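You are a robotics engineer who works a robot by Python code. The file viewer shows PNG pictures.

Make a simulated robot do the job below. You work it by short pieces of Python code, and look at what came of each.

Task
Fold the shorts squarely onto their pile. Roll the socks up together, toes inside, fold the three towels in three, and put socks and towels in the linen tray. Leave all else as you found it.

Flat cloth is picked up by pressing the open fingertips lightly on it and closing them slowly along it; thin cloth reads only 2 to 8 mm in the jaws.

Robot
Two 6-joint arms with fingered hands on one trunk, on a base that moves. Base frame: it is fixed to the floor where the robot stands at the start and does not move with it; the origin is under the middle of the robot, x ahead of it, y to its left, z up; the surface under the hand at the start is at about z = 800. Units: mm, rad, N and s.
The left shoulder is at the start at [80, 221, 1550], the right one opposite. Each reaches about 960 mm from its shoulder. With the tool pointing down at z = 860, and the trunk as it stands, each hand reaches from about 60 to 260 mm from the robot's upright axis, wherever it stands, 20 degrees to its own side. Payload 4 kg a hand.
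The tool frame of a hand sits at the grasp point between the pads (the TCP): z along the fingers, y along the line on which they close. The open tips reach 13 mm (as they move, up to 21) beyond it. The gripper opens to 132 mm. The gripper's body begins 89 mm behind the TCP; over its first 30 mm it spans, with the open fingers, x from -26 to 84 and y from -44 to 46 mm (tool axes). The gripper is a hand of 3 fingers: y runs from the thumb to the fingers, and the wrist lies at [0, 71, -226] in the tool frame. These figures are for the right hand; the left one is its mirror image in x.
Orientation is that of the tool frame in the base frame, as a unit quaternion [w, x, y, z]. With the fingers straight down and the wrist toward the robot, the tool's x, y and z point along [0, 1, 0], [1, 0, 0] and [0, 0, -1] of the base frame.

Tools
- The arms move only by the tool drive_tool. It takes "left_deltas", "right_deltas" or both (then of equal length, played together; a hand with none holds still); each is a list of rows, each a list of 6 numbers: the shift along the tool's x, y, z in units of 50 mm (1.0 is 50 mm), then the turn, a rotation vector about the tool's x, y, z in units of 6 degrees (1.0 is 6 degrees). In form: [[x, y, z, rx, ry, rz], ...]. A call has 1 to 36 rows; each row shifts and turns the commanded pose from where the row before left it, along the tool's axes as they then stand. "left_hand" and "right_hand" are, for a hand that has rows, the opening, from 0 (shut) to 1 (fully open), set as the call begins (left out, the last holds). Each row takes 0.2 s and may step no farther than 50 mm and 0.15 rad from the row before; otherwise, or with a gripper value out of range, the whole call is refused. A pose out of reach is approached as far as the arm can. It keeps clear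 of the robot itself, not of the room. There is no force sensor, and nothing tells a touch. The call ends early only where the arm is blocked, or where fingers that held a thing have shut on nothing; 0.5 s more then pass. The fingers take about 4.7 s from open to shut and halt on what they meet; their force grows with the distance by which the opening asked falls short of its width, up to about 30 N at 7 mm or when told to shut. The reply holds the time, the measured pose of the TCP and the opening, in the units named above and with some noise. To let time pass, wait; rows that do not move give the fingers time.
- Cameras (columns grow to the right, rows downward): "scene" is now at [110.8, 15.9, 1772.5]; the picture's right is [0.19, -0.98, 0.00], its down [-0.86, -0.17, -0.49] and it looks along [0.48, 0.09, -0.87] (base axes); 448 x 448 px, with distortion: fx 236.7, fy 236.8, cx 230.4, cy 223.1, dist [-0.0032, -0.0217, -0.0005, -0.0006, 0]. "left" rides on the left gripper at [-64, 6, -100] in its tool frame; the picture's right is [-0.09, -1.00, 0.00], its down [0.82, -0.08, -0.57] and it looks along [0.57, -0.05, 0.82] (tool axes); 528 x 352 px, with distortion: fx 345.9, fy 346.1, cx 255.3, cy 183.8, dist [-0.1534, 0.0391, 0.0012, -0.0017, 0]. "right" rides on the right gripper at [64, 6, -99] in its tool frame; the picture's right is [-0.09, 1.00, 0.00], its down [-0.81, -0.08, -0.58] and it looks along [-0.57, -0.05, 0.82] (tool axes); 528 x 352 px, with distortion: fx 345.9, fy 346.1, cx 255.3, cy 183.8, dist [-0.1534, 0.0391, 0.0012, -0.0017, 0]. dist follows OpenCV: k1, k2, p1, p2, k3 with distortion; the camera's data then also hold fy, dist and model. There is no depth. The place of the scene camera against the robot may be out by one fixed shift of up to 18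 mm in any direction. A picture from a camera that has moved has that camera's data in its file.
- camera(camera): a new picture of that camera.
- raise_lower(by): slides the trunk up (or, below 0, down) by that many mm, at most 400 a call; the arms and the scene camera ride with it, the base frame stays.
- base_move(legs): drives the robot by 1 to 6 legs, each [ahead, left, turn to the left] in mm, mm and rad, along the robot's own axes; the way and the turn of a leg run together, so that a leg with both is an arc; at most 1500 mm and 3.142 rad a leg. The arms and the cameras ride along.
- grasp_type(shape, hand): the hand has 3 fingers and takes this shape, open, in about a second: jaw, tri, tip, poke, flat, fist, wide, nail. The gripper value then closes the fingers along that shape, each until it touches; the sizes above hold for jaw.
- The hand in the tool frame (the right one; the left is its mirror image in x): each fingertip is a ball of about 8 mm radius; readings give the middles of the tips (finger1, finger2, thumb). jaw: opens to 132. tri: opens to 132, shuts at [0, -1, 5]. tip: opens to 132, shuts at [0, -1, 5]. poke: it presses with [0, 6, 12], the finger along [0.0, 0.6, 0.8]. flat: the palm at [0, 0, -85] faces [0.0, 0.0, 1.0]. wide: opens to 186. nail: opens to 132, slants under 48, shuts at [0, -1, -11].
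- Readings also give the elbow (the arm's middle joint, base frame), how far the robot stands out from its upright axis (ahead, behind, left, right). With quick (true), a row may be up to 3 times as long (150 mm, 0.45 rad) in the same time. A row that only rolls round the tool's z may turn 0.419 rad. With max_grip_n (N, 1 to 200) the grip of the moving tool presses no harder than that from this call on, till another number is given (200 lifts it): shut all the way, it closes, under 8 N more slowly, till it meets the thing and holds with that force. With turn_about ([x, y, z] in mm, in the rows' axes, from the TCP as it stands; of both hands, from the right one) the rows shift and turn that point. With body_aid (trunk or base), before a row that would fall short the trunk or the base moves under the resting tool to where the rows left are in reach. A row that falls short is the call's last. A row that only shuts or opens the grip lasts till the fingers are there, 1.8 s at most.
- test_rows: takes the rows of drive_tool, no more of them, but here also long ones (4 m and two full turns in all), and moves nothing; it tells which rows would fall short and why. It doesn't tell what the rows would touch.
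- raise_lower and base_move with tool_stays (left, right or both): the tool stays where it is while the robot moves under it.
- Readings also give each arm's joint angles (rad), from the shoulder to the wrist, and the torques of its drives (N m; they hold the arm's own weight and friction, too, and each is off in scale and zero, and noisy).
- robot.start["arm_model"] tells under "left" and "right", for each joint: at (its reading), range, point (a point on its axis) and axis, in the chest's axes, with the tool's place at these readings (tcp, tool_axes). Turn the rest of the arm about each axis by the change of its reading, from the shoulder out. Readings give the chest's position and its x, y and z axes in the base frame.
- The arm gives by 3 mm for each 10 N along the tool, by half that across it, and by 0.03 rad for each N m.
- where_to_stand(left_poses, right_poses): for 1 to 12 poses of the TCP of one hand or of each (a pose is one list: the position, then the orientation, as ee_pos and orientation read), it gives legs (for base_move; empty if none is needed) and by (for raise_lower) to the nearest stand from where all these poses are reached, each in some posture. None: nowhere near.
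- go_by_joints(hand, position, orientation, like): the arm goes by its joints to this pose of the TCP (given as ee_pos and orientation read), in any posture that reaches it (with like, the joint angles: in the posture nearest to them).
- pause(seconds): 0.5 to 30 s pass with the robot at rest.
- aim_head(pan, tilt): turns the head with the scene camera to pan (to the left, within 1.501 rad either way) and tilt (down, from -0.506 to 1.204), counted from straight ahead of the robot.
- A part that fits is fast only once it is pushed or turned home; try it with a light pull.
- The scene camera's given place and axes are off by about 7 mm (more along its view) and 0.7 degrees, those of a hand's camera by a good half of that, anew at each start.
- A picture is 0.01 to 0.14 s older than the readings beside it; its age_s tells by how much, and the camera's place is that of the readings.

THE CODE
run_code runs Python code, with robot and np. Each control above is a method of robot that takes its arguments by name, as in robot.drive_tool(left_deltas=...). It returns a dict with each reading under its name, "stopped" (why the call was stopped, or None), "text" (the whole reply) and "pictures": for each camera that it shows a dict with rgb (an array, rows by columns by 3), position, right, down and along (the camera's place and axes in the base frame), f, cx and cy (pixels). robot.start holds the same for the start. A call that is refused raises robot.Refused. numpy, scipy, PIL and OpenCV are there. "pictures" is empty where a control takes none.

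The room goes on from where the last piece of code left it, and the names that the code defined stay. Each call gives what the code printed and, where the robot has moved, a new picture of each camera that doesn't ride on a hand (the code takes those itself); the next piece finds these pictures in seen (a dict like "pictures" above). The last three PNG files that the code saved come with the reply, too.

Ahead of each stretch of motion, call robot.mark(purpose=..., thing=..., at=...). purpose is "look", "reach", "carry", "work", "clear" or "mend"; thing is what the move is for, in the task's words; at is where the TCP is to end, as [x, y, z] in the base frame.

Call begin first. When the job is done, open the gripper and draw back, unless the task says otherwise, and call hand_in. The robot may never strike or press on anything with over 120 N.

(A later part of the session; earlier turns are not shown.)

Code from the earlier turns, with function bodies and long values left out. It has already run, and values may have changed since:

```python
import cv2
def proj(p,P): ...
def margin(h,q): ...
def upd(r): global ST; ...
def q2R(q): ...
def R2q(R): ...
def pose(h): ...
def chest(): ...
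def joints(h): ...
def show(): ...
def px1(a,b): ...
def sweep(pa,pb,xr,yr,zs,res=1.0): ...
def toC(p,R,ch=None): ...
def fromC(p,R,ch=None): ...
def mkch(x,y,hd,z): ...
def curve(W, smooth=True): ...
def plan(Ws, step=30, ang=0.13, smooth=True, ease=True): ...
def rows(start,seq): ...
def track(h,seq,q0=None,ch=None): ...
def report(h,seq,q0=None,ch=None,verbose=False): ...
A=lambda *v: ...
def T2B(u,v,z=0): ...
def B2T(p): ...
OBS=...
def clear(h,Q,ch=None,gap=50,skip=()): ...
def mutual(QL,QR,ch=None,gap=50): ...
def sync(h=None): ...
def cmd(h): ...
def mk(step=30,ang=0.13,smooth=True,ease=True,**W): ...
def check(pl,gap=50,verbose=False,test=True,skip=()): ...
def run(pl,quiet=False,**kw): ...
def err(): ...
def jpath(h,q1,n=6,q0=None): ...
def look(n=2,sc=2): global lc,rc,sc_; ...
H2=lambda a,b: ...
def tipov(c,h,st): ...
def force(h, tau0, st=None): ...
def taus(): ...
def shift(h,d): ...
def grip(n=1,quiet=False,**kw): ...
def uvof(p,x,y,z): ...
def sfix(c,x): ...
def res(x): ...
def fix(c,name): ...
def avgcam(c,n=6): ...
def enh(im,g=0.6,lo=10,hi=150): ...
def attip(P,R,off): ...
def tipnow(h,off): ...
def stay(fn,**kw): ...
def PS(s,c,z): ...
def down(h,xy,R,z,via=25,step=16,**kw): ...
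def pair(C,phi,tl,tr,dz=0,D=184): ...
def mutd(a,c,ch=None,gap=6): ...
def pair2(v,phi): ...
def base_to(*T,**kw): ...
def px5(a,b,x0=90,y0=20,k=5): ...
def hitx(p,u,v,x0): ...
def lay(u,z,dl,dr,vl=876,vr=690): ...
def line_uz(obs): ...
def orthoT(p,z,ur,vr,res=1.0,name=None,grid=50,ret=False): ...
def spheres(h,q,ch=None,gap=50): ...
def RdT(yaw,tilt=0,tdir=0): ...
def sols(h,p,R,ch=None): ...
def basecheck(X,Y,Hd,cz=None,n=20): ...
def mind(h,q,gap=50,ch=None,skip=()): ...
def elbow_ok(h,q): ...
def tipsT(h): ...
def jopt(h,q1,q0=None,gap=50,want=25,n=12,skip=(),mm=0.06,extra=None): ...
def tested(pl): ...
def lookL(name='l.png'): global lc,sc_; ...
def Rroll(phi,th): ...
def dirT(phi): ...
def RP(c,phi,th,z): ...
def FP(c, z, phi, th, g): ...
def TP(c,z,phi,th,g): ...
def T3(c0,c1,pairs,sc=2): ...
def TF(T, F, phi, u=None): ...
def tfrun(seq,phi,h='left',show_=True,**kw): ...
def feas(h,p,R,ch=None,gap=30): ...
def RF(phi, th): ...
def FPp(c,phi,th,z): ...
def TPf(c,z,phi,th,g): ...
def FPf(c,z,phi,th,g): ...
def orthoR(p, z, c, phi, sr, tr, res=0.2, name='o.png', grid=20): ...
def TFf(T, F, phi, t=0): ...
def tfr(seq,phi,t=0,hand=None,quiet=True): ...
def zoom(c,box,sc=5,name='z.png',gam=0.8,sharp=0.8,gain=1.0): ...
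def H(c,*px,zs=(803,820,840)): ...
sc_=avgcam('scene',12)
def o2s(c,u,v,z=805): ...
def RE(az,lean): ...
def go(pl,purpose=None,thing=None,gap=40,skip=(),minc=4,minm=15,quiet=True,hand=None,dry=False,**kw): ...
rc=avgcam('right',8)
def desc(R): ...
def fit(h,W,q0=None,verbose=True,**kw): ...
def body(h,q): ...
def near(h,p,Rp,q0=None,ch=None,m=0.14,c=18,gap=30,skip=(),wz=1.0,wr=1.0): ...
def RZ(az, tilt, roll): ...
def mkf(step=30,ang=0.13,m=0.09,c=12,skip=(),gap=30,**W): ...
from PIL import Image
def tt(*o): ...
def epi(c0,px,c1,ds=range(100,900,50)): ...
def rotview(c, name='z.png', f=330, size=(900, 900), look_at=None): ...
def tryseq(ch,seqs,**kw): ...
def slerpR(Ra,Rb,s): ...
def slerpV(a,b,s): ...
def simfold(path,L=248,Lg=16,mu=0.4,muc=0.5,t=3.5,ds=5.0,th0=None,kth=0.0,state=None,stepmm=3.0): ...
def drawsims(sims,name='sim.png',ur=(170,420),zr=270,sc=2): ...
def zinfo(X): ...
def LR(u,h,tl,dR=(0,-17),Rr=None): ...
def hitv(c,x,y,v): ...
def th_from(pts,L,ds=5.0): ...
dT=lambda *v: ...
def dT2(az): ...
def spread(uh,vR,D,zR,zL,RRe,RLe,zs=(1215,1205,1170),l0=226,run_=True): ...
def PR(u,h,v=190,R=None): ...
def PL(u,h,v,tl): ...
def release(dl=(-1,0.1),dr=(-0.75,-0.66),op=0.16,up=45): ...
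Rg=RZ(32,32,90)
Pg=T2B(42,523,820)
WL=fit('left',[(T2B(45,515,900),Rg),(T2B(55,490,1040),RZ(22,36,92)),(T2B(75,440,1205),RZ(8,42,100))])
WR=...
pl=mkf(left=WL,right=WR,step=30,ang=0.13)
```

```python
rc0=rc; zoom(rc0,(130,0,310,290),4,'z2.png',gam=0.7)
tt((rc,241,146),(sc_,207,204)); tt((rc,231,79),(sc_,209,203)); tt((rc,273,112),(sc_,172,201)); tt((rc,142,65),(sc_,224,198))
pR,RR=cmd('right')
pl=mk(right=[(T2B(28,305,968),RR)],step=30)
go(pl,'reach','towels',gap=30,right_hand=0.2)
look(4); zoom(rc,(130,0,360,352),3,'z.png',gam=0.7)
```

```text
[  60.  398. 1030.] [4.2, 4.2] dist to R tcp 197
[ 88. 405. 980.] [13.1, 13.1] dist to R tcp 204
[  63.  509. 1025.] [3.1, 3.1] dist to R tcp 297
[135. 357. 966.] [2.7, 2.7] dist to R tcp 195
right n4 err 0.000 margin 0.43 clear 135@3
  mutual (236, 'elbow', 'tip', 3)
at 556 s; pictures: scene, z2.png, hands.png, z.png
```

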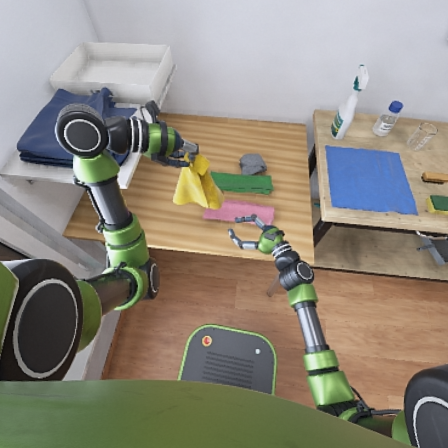

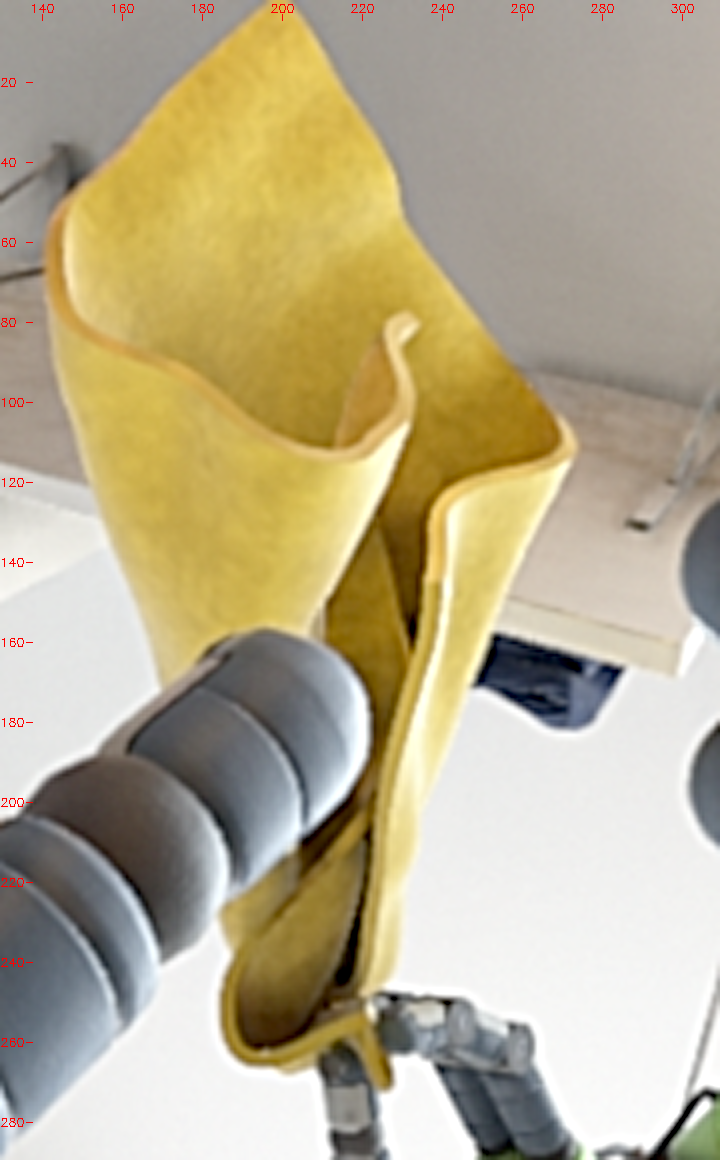

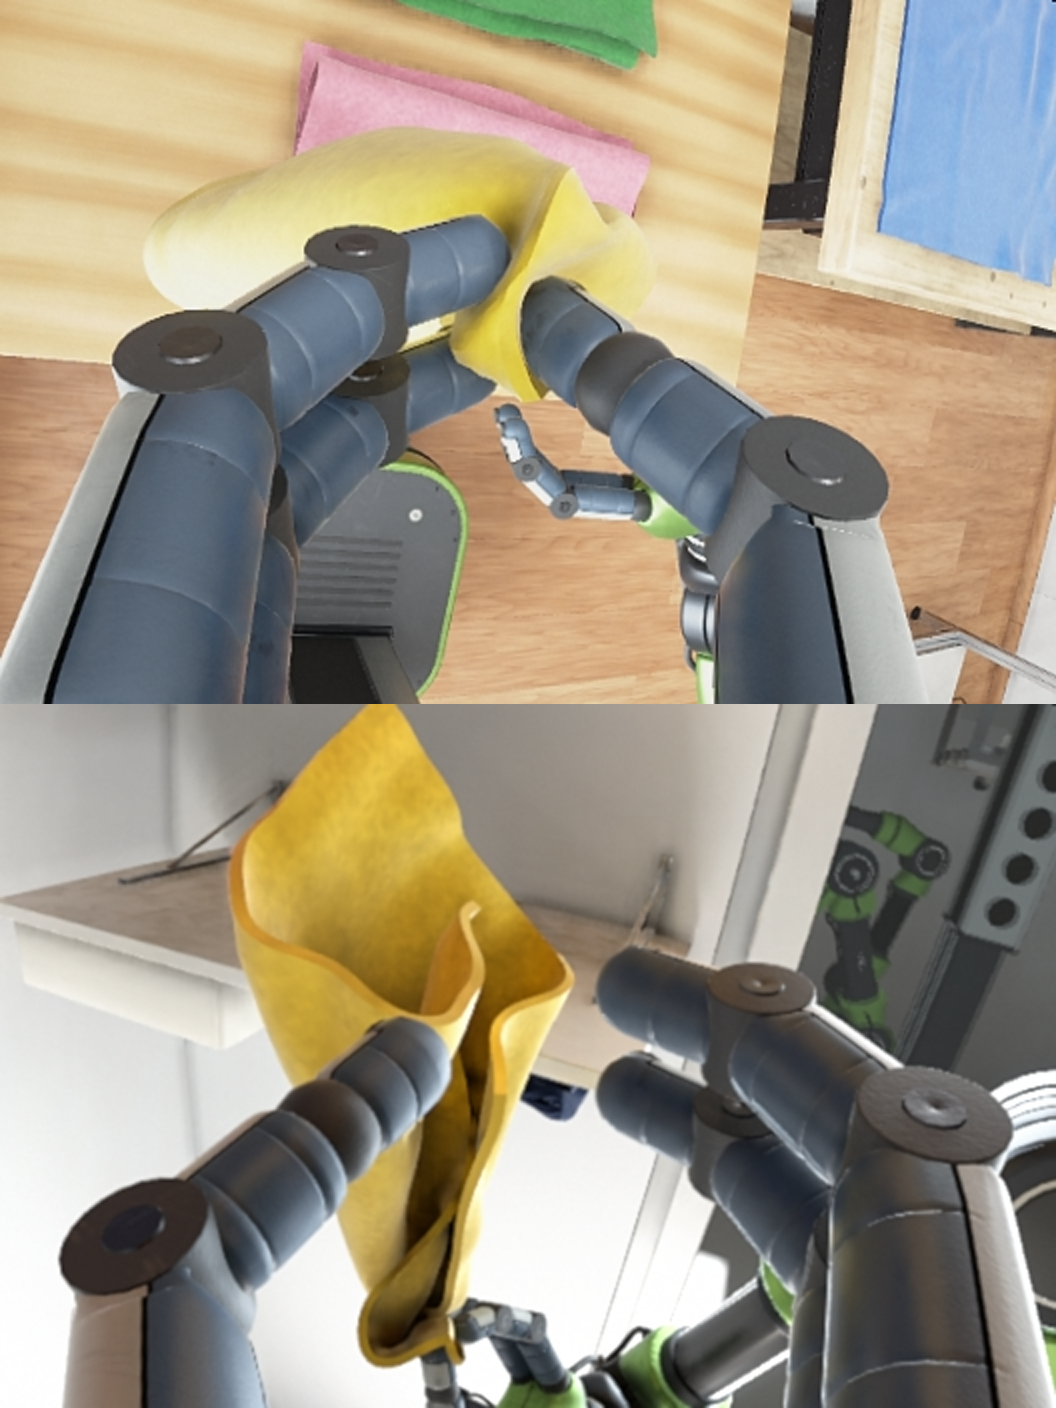

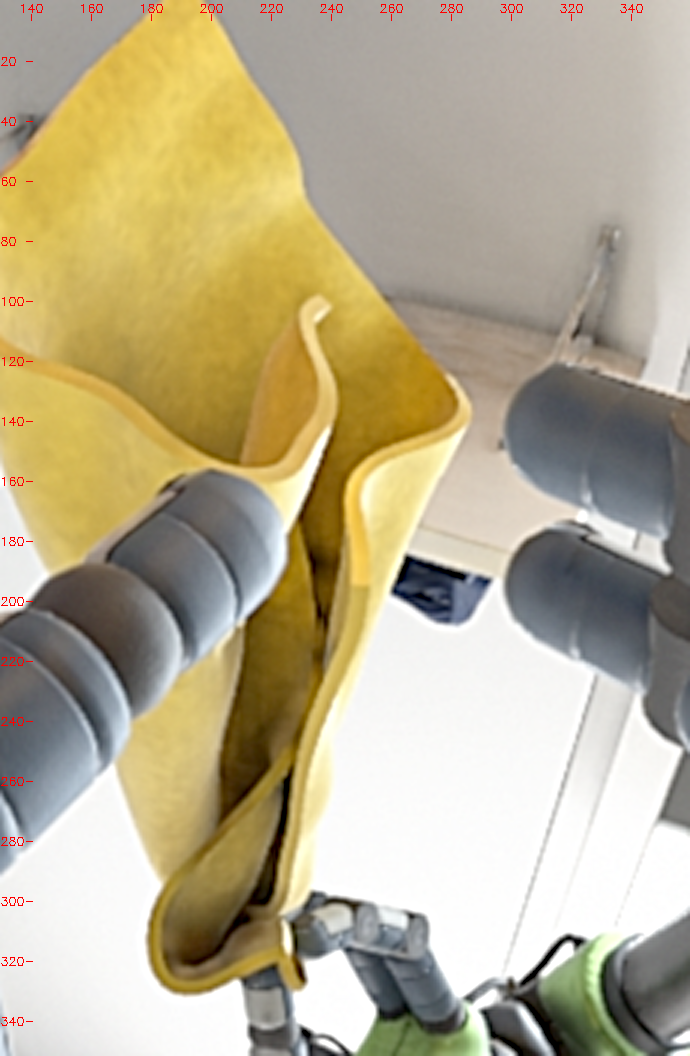

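```python
zoom(rc,(215,120,295,240),8,'z.png',gam=0.9); zoom(rc0,(210,90,285,190),8,'z2.png',gam=0.9)
pR,RR=pose('right')
for a,b in [((238,144.5),(249,194.5)),((240,124),(250,159)),((272,111),(284,136)),((231,79.5),(236,101)),((229,190),(237,243))]:
    X=tt((rc0,*a),(rc,*b)); print('    tool',(RR.T@(X-pR)).round(0),'to L %.0f'%np.linalg.norm(X-pose('left')[0]),'scene',proj(sc_,X)[0].round(1))
```

```text
[  54.  386. 1022.] [0.8, 0.8] dist to R tcp 99
    tool [-61. -13.  76.] to L 192 scene [210.2 208.8]
[  71.  433. 1020.] [0.9, 0.9] dist to R tcp 143
    tool [-65. -13. 126.] to L 186 scene [196.3 203.1]
[  65.  521. 1026.] [0.8, 0.8] dist to R tcp 224
    tool [-89.  18. 205.] to L 198 scene [167.9 200.7]
[ 91. 445. 982.] [0.1, 0.1] dist to R tcp 152
    tool [-27. -19. 149.] to L 225 scene [195.2 204.1]
[  66.  412. 1083.] [1.5, 1.5] dist to R tcp 160
    tool [-123.  -30.   97.] to L 126 scene [200.5 193.1]
at 556 s; pictures: z.png, z2.png
```

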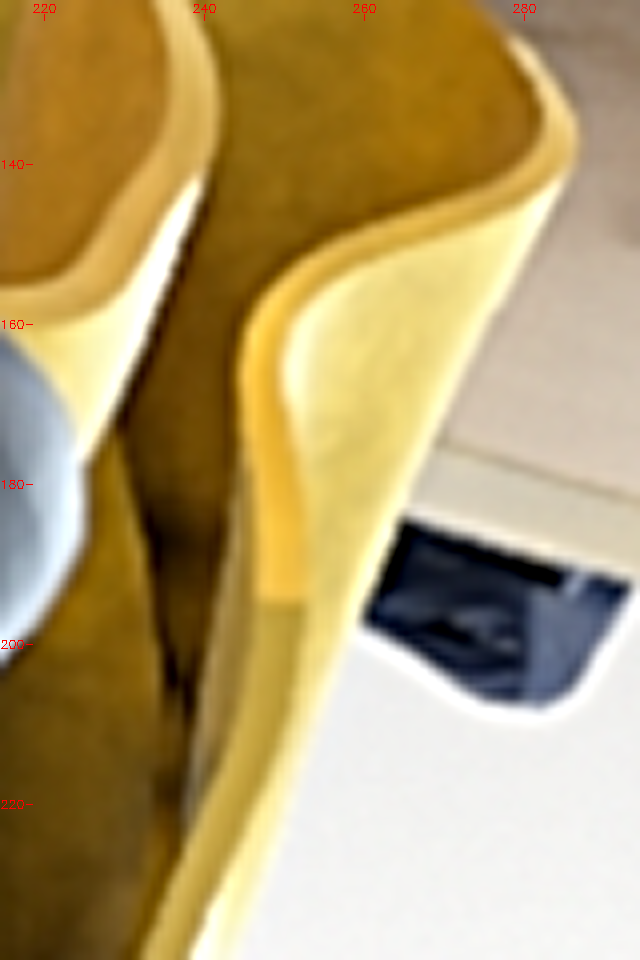

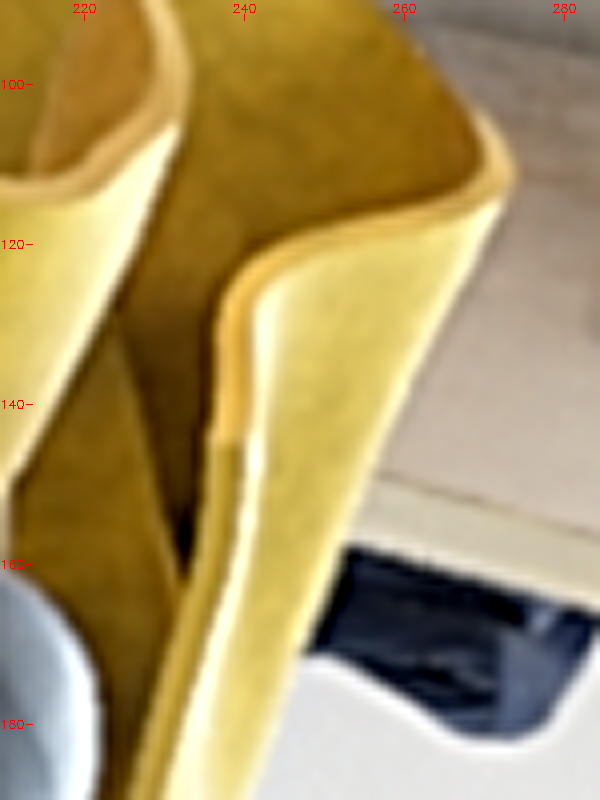

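```python
pl=mk(right=[(pR+RR@A(-58,-8,38),RR),(pR+RR@A(-72,-12,85),RR)],step=22)
go(pl,'reach','towels',gap=26,right_hand=0.18)
look(3); zoom(rc,(170,60,370,260),5,'z.png',gam=0.75)
```

```text
clear right {}
right n7 err 0.630 margin 0.00 clear 139@0
  mutual (169, 'tip', 'hand6', 6)
Traceback (most recent call last):
  File "code253", line 2, in <module>
    go(pl,'reach','towels',gap=26,right_hand=0.18)
    ~~^^^^^^^^^^^^^^^^^^^^^^^^^^^^^^^^^^^^^^^^^^^^
  File "code141", line 11, in go
    if not ok: raise RuntimeError('not run')
               ^^^^^^^^^^^^^^^^^^^^^^^^^^^^^
RuntimeError: not run
at 556 s; pictures: none, as the robot has not moved
```

```python
show()
look(1)
```

```text
[[ 0.77 -0.63  0.  ]
 [-0.63 -0.77  0.  ]
 [ 0.    0.   -1.  ]] 'numpy.ndarray' object has no attribute '__name__'
t 555.3 stopped None base [-12.1, -129.5, 0.004] chest [-10.2, -129.4, 1414.8]
left [489.7, 60.0, 1205.7] gap 0.0 q [ 0.29  0.3   2.45  1.19 -1.87  2.25] tau [-0.35 11.55  4.9   0.35  0.94 -0.11]
right [452.0, -72.6, 968.1] gap 25.8 q [-0.3  -0.29  1.78  2.02 -0.34  2.44] tau [ 0.74  5.87  8.88  0.4  -0.55  0.65]
at 556 s; pictures: hands.png
```

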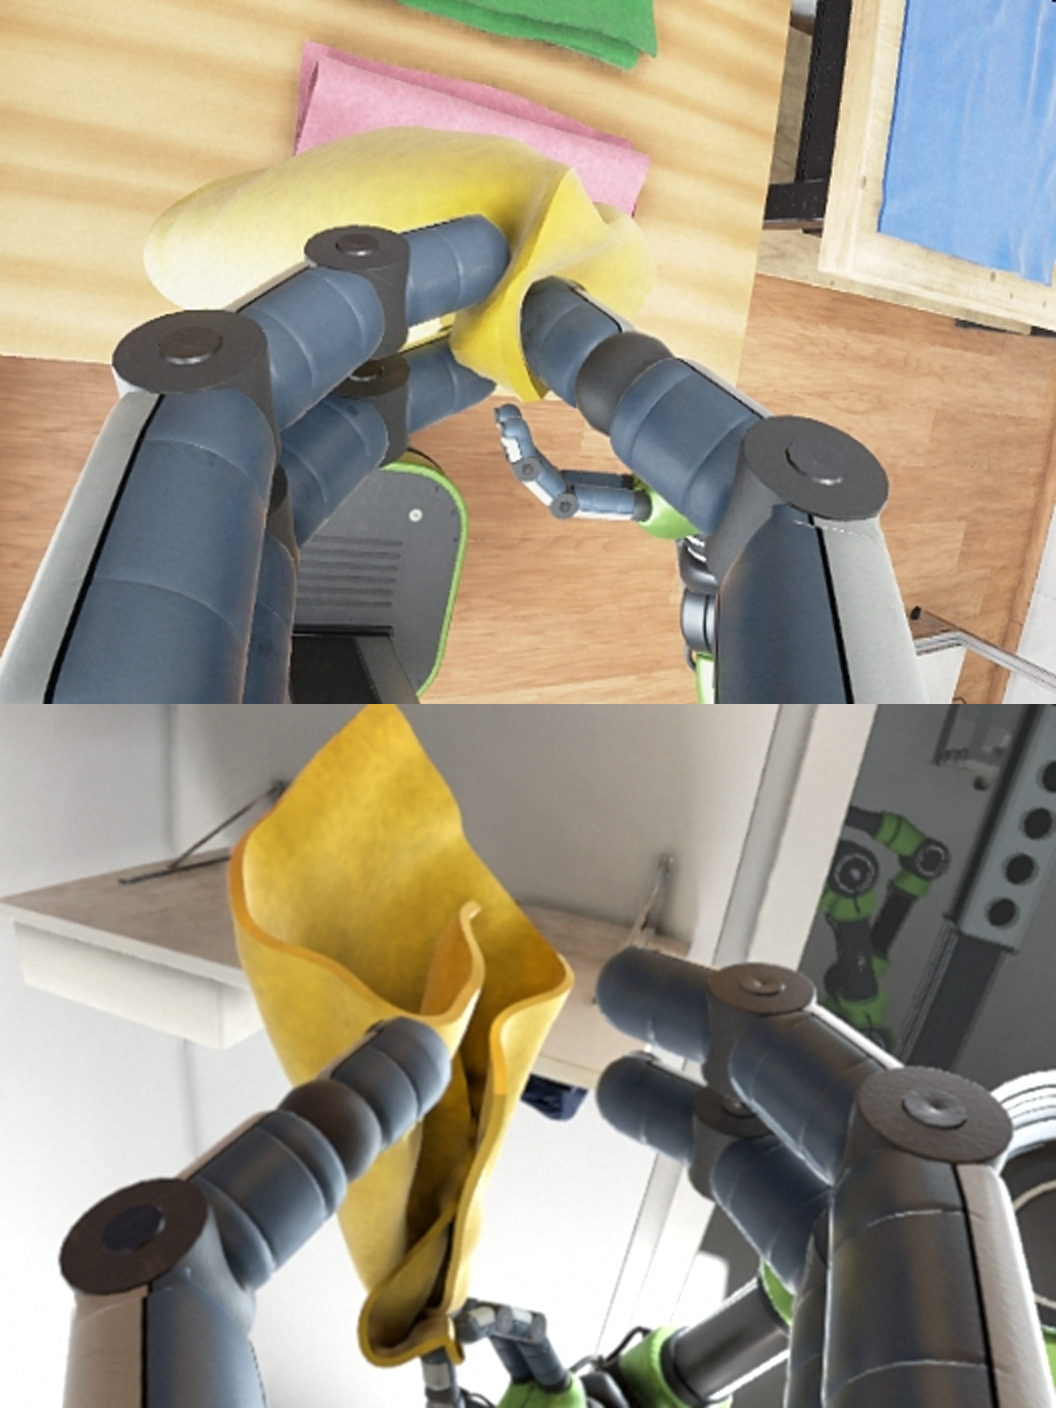

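```python
zoom(rc,(100,0,340,340),4,'z.png',0.9)
print(B2T(pR),desc(RR), B2T(pose('right')[0]), desc(pose('right')[1]))
print(B2T(rc0['position']),B2T(rc['position']))
Image.fromarray(cv2.resize(sc_['rgb'],None,fx=2,fy=2,interpolation=cv2.INTER_CUBIC)).save('s.png')
```

```text
[ 27.42 307.26 968.1 ] z az 70 tilt 83 | y az 161 el -13 [ 27.42 307.26 968.1 ] z az 70 tilt 83 | y az 161 el -13
[-35.07 125.29 910.42] [  2.44 205.68 913.02]
at 556 s; pictures: z.png, s.png
```

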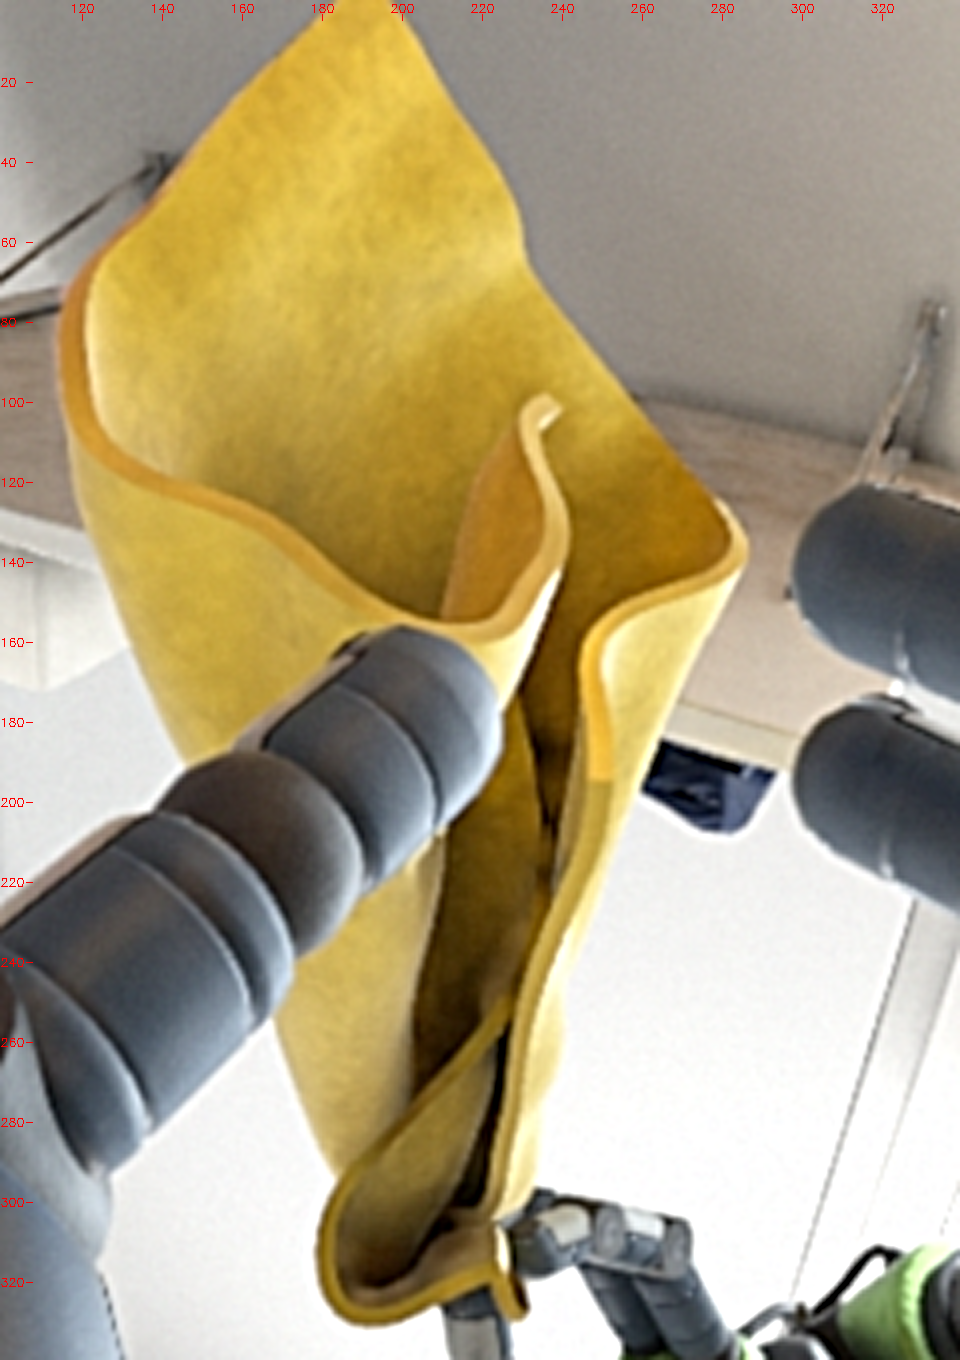

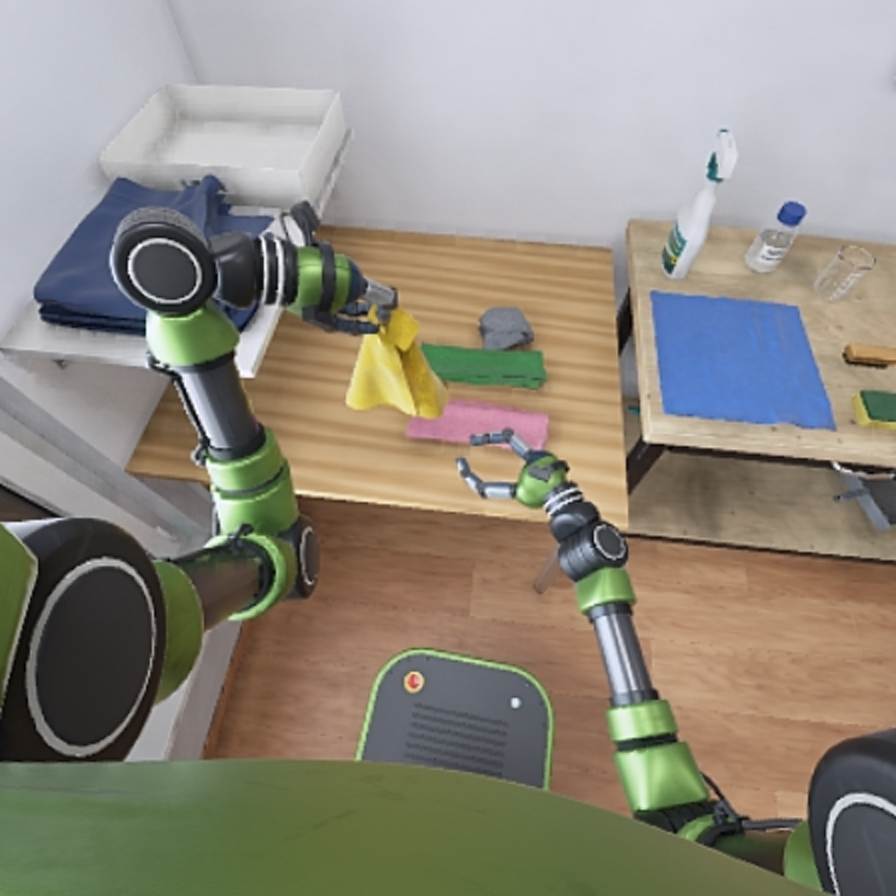

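```python
X=tt((rc0,238,144.5),(rc,249,194))
pR,RR=cmd('right')
print(RR.T@(X-pR))
tgt=pR+RR@A(-72,-12,85); print(B2T(tgt))
for az in (76,80,84,88):
  for tl,ro in ((84,103),(78,103),(90,103),(84,110)):
    R=RZ(az,tl,ro)
    pre=tgt-R[:,2]*40+R[:,0]*12
    pl=mk(right=[(pre,R),(tgt,R)],step=20)
    Q,E=track('right',pl['right'])
    print(az,tl,ro,len(Q),E.max().round(4),Q[:,4].max().round(2),Q[-1].round(2),'maxdq',np.abs(np.diff(np.vstack([joints('right'),Q]),axis=0)).max().round(2))
```

```text
[  55.  388. 1022.] [0.9, 0.9] dist to R tcp 101
[-62.08 -11.14  80.79]
[  55.24  393.09 1031.65]
76 84 103 7 0.1252 -0.24 [-0.47 -0.12  1.81  1.37 -0.24  3.  ] maxdq 0.16
76 78 103 8 0.5781 -0.32 [-0.45 -0.11  1.88  0.88 -0.34  3.  ] maxdq 0.22
76 90 103 7 0.0 -0.25 [-0.48 -0.12  1.73  2.   -0.25  2.56] maxdq 0.06
76 84 110 7 0.0 -0.27 [-0.47 -0.12  1.78  1.77 -0.27  2.64] maxdq 0.09
80 84 103 7 0.0619 -0.35 [-0.44 -0.09  1.78  1.44 -0.35  3.  ] maxdq 0.17
80 78 103 8 0.3981 -0.35 [-0.43 -0.08  1.85  1.05 -0.41  3.  ] maxdq 0.21
80 90 103 7 0.0 -0.35 [-0.44 -0.09  1.71  1.88 -0.35  2.69] maxdq 0.09
80 84 110 8 0.0 -0.36 [-0.43 -0.09  1.75  1.72 -0.37  2.7 ] maxdq 0.09
84 84 103 8 0.0293 -0.36 [-0.4  -0.06  1.75  1.48 -0.45  3.  ] maxdq 0.16
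84 78 103 8 0.2845 -0.36 [-0.4  -0.05  1.81  1.17 -0.49  3.  ] maxdq 0.21
84 90 103 7 0.0001 -0.37 [-0.41 -0.06  1.68  1.82 -0.45  2.76] maxdq 0.11
84 84 110 8 0.0 -0.37 [-0.4  -0.06  1.72  1.7  -0.47  2.73] maxdq 0.1
88 84 103 8 0.0087 -0.37 [-0.38 -0.03  1.71  1.51 -0.54  3.  ] maxdq 0.16
88 78 103 8 0.2083 -0.36 [-0.38 -0.02  1.78  1.25 -0.58  3.  ] maxdq 0.21
88 90 103 7 0.0002 -0.38 [-0.38 -0.03  1.64  1.78 -0.54  2.81] maxdq 0.13
88 84 110 8 0.0001 -0.38 [-0.37 -0.02  1.68  1.69 -0.57  2.75] maxdq 0.11
at 556 s; pictures: none, as the robot has not moved
```

```python
tgt=pR+RR@A(-74,-13,92); print(B2T(tgt))
R=RZ(78,89,106)
pre=tgt-R[:,2]*42+R[:,0]*8
pl=mk(right=[(pre,R),(tgt,R)],step=20)
Q,E=track('right',pl['right']); print(Q.round(2))
go(pl,'reach','towels',gap=30,right_hand=0.18)
show(); look(1)
```

```text
[  58.19  399.66 1033.09]
[[-0.3  -0.28  1.77  2.   -0.35  2.47]
 [-0.31 -0.25  1.78  1.95 -0.35  2.53]
 [-0.33 -0.22  1.78  1.91 -0.36  2.59]
 [-0.34 -0.19  1.78  1.89 -0.38  2.62]
 [-0.36 -0.15  1.75  1.91 -0.4   2.61]
 [-0.4  -0.12  1.74  1.93 -0.37  2.59]
 [-0.45 -0.1   1.72  1.95 -0.32  2.57]
 [-0.47 -0.09  1.71  1.97 -0.3   2.54]]
right n8 err 0.000 margin 0.38 clear 135@0
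  mutual (143, 'tip', 'tip', 7)
t 557.9 stopped None base [-12.1, -129.5, 0.004] chest [-9.8, -129.1, 1414.8]
left [489.8, 60.3, 1205.7] gap 0.0 q [ 0.29  0.3   2.45  1.19 -1.87  2.25] tau [-0.21 11.48  4.88  0.4   0.94 -0.09]
right [475.5, 24.4, 1032.2] gap 23.5 q [-0.48 -0.1   1.73  1.94 -0.28  2.56] tau [ 0.3   9.16  8.89  0.47 -0.28  0.59]
at 559 s; pictures: scene, hands.png
```

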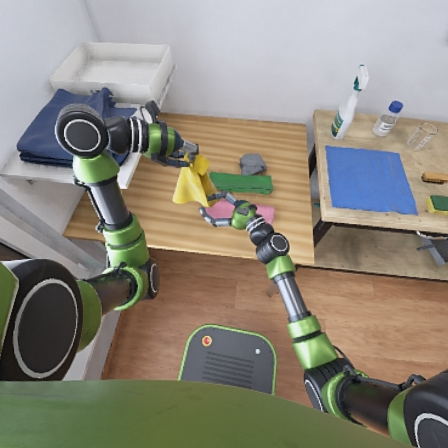

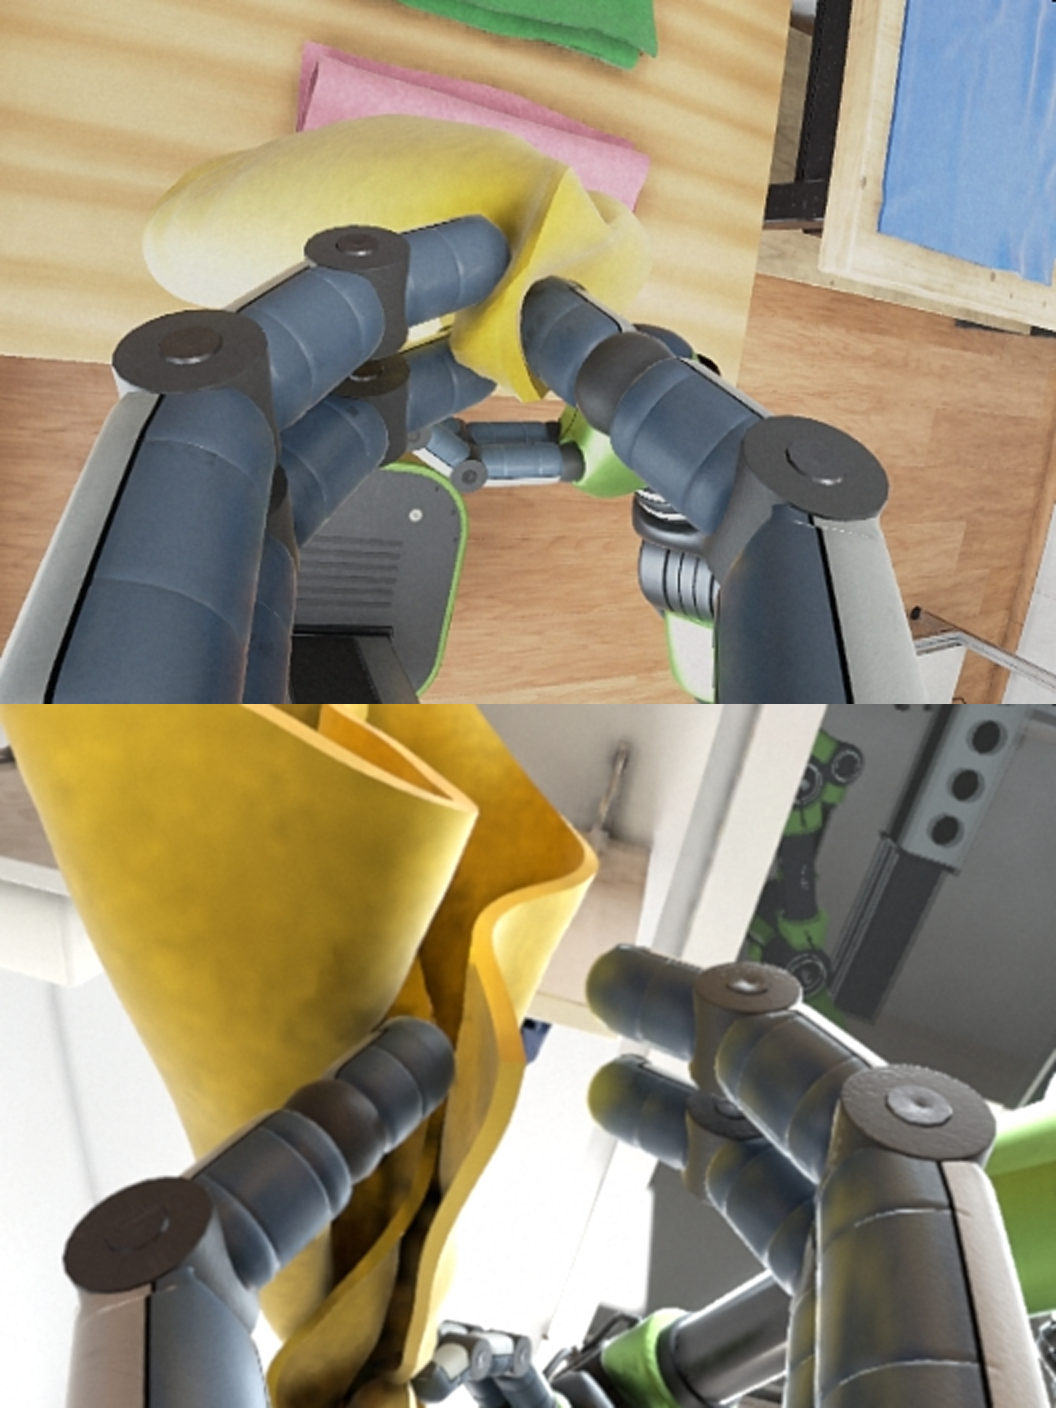

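```python
rc1=rc; look(1)
zoom(rc,(160,60,360,300),5,'z.png',0.9)
p,R=pose('right'); print(R.T@(X-p), proj(rc,X))
```

```text
[ 10.15   2.22 -14.66] [[266.1  183.67]]
at 559 s; pictures: hands.png, z.png
```

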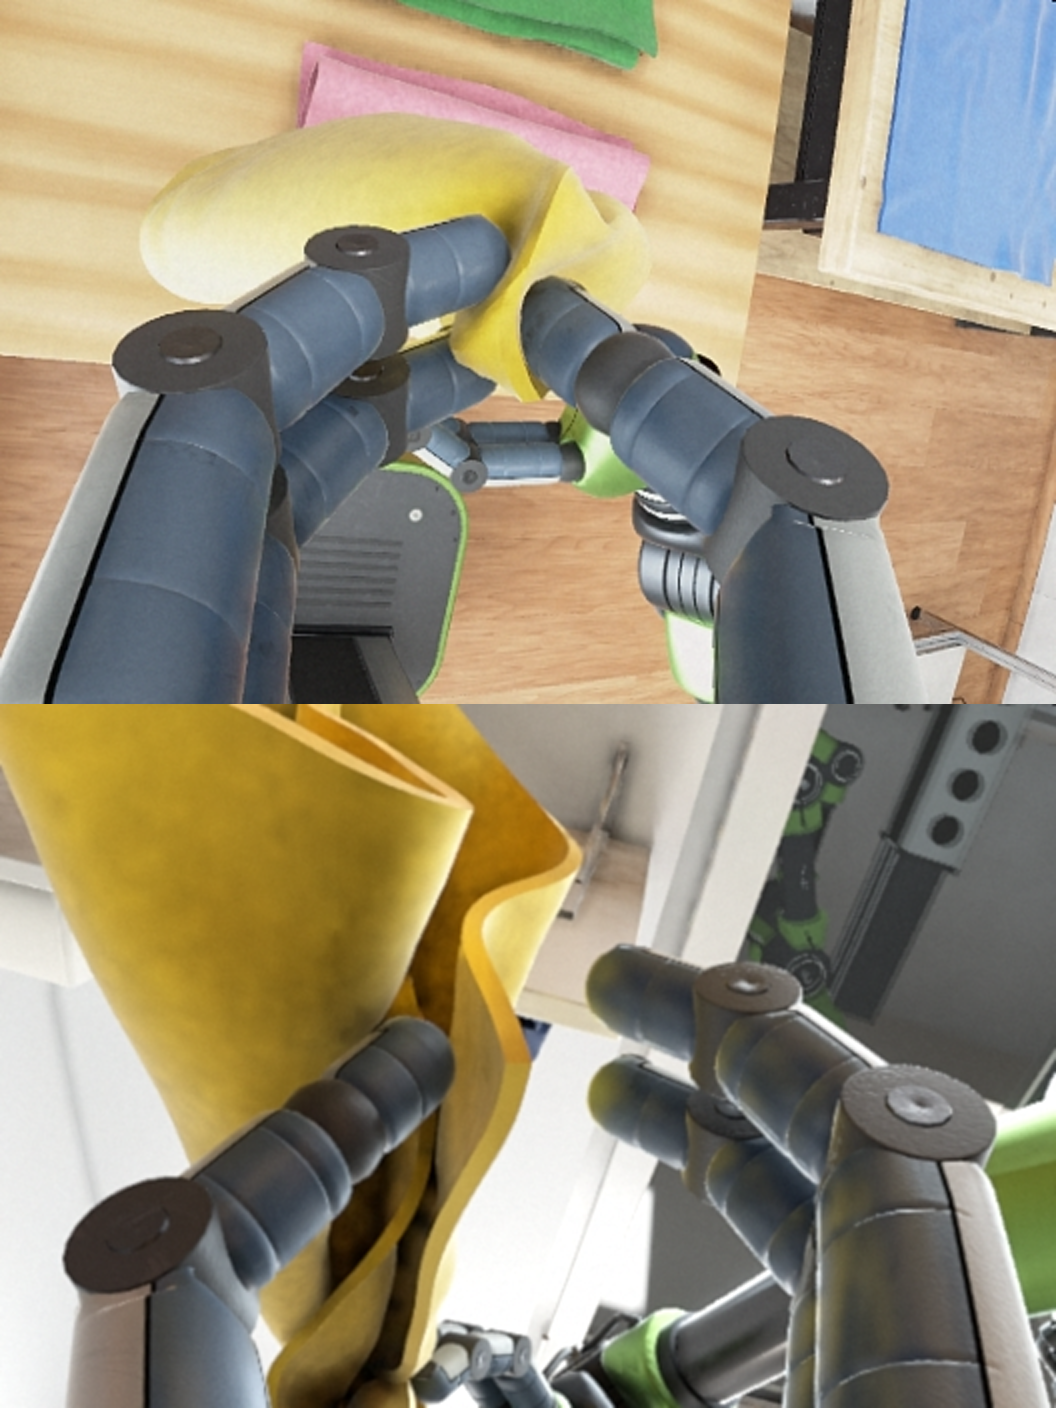

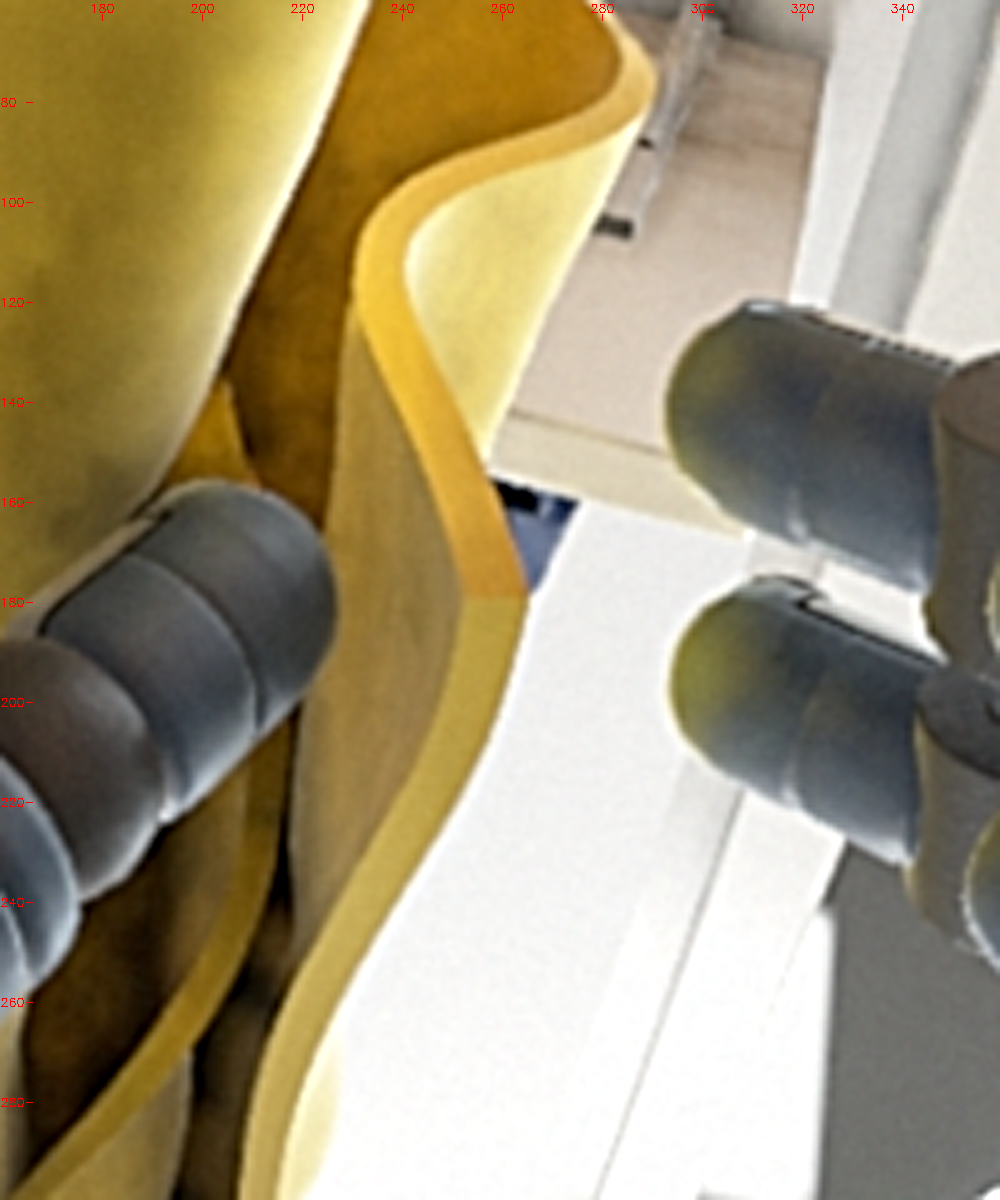

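```python
grip(2,right=0); look(1); zoom(rc,(160,60,360,300),5,'z.png',0.9)
```

```text
t 561.6 stopped None base [-12.1, -129.5, 0.004] chest [-9.9, -129.2, 1414.8]
left [489.7, 60.2, 1205.6] gap 0.0 q [ 0.29  0.3   2.45  1.19 -1.87  2.25] tau [-0.23 11.44  4.94  0.36  0.99 -0.12]
right [475.3, 24.2, 1032.1] gap 0.0 q [-0.48 -0.1   1.73  1.94 -0.28  2.56] tau [ 0.56  9.67  8.49  0.41 -0.33  0.37]
   left meas-cmd [-1.57 -3.14  0.91] rot [ 0.31 -0.11  0.2 ] tips [[-12.5, 7.4, 5.9], [11.8, 7.1, 6.9], [0.4, -9.4, 4.4]]
   right meas-cmd [-1.22  2.62 -1.05] rot [-0.77  0.13 -0.22] tips [[12.6, 4.2, 6.2], [-11.5, 3.8, 4.8], [-0.1, -6.7, 4.5]]
at 562 s; pictures: scene, hands.png, z.png
```

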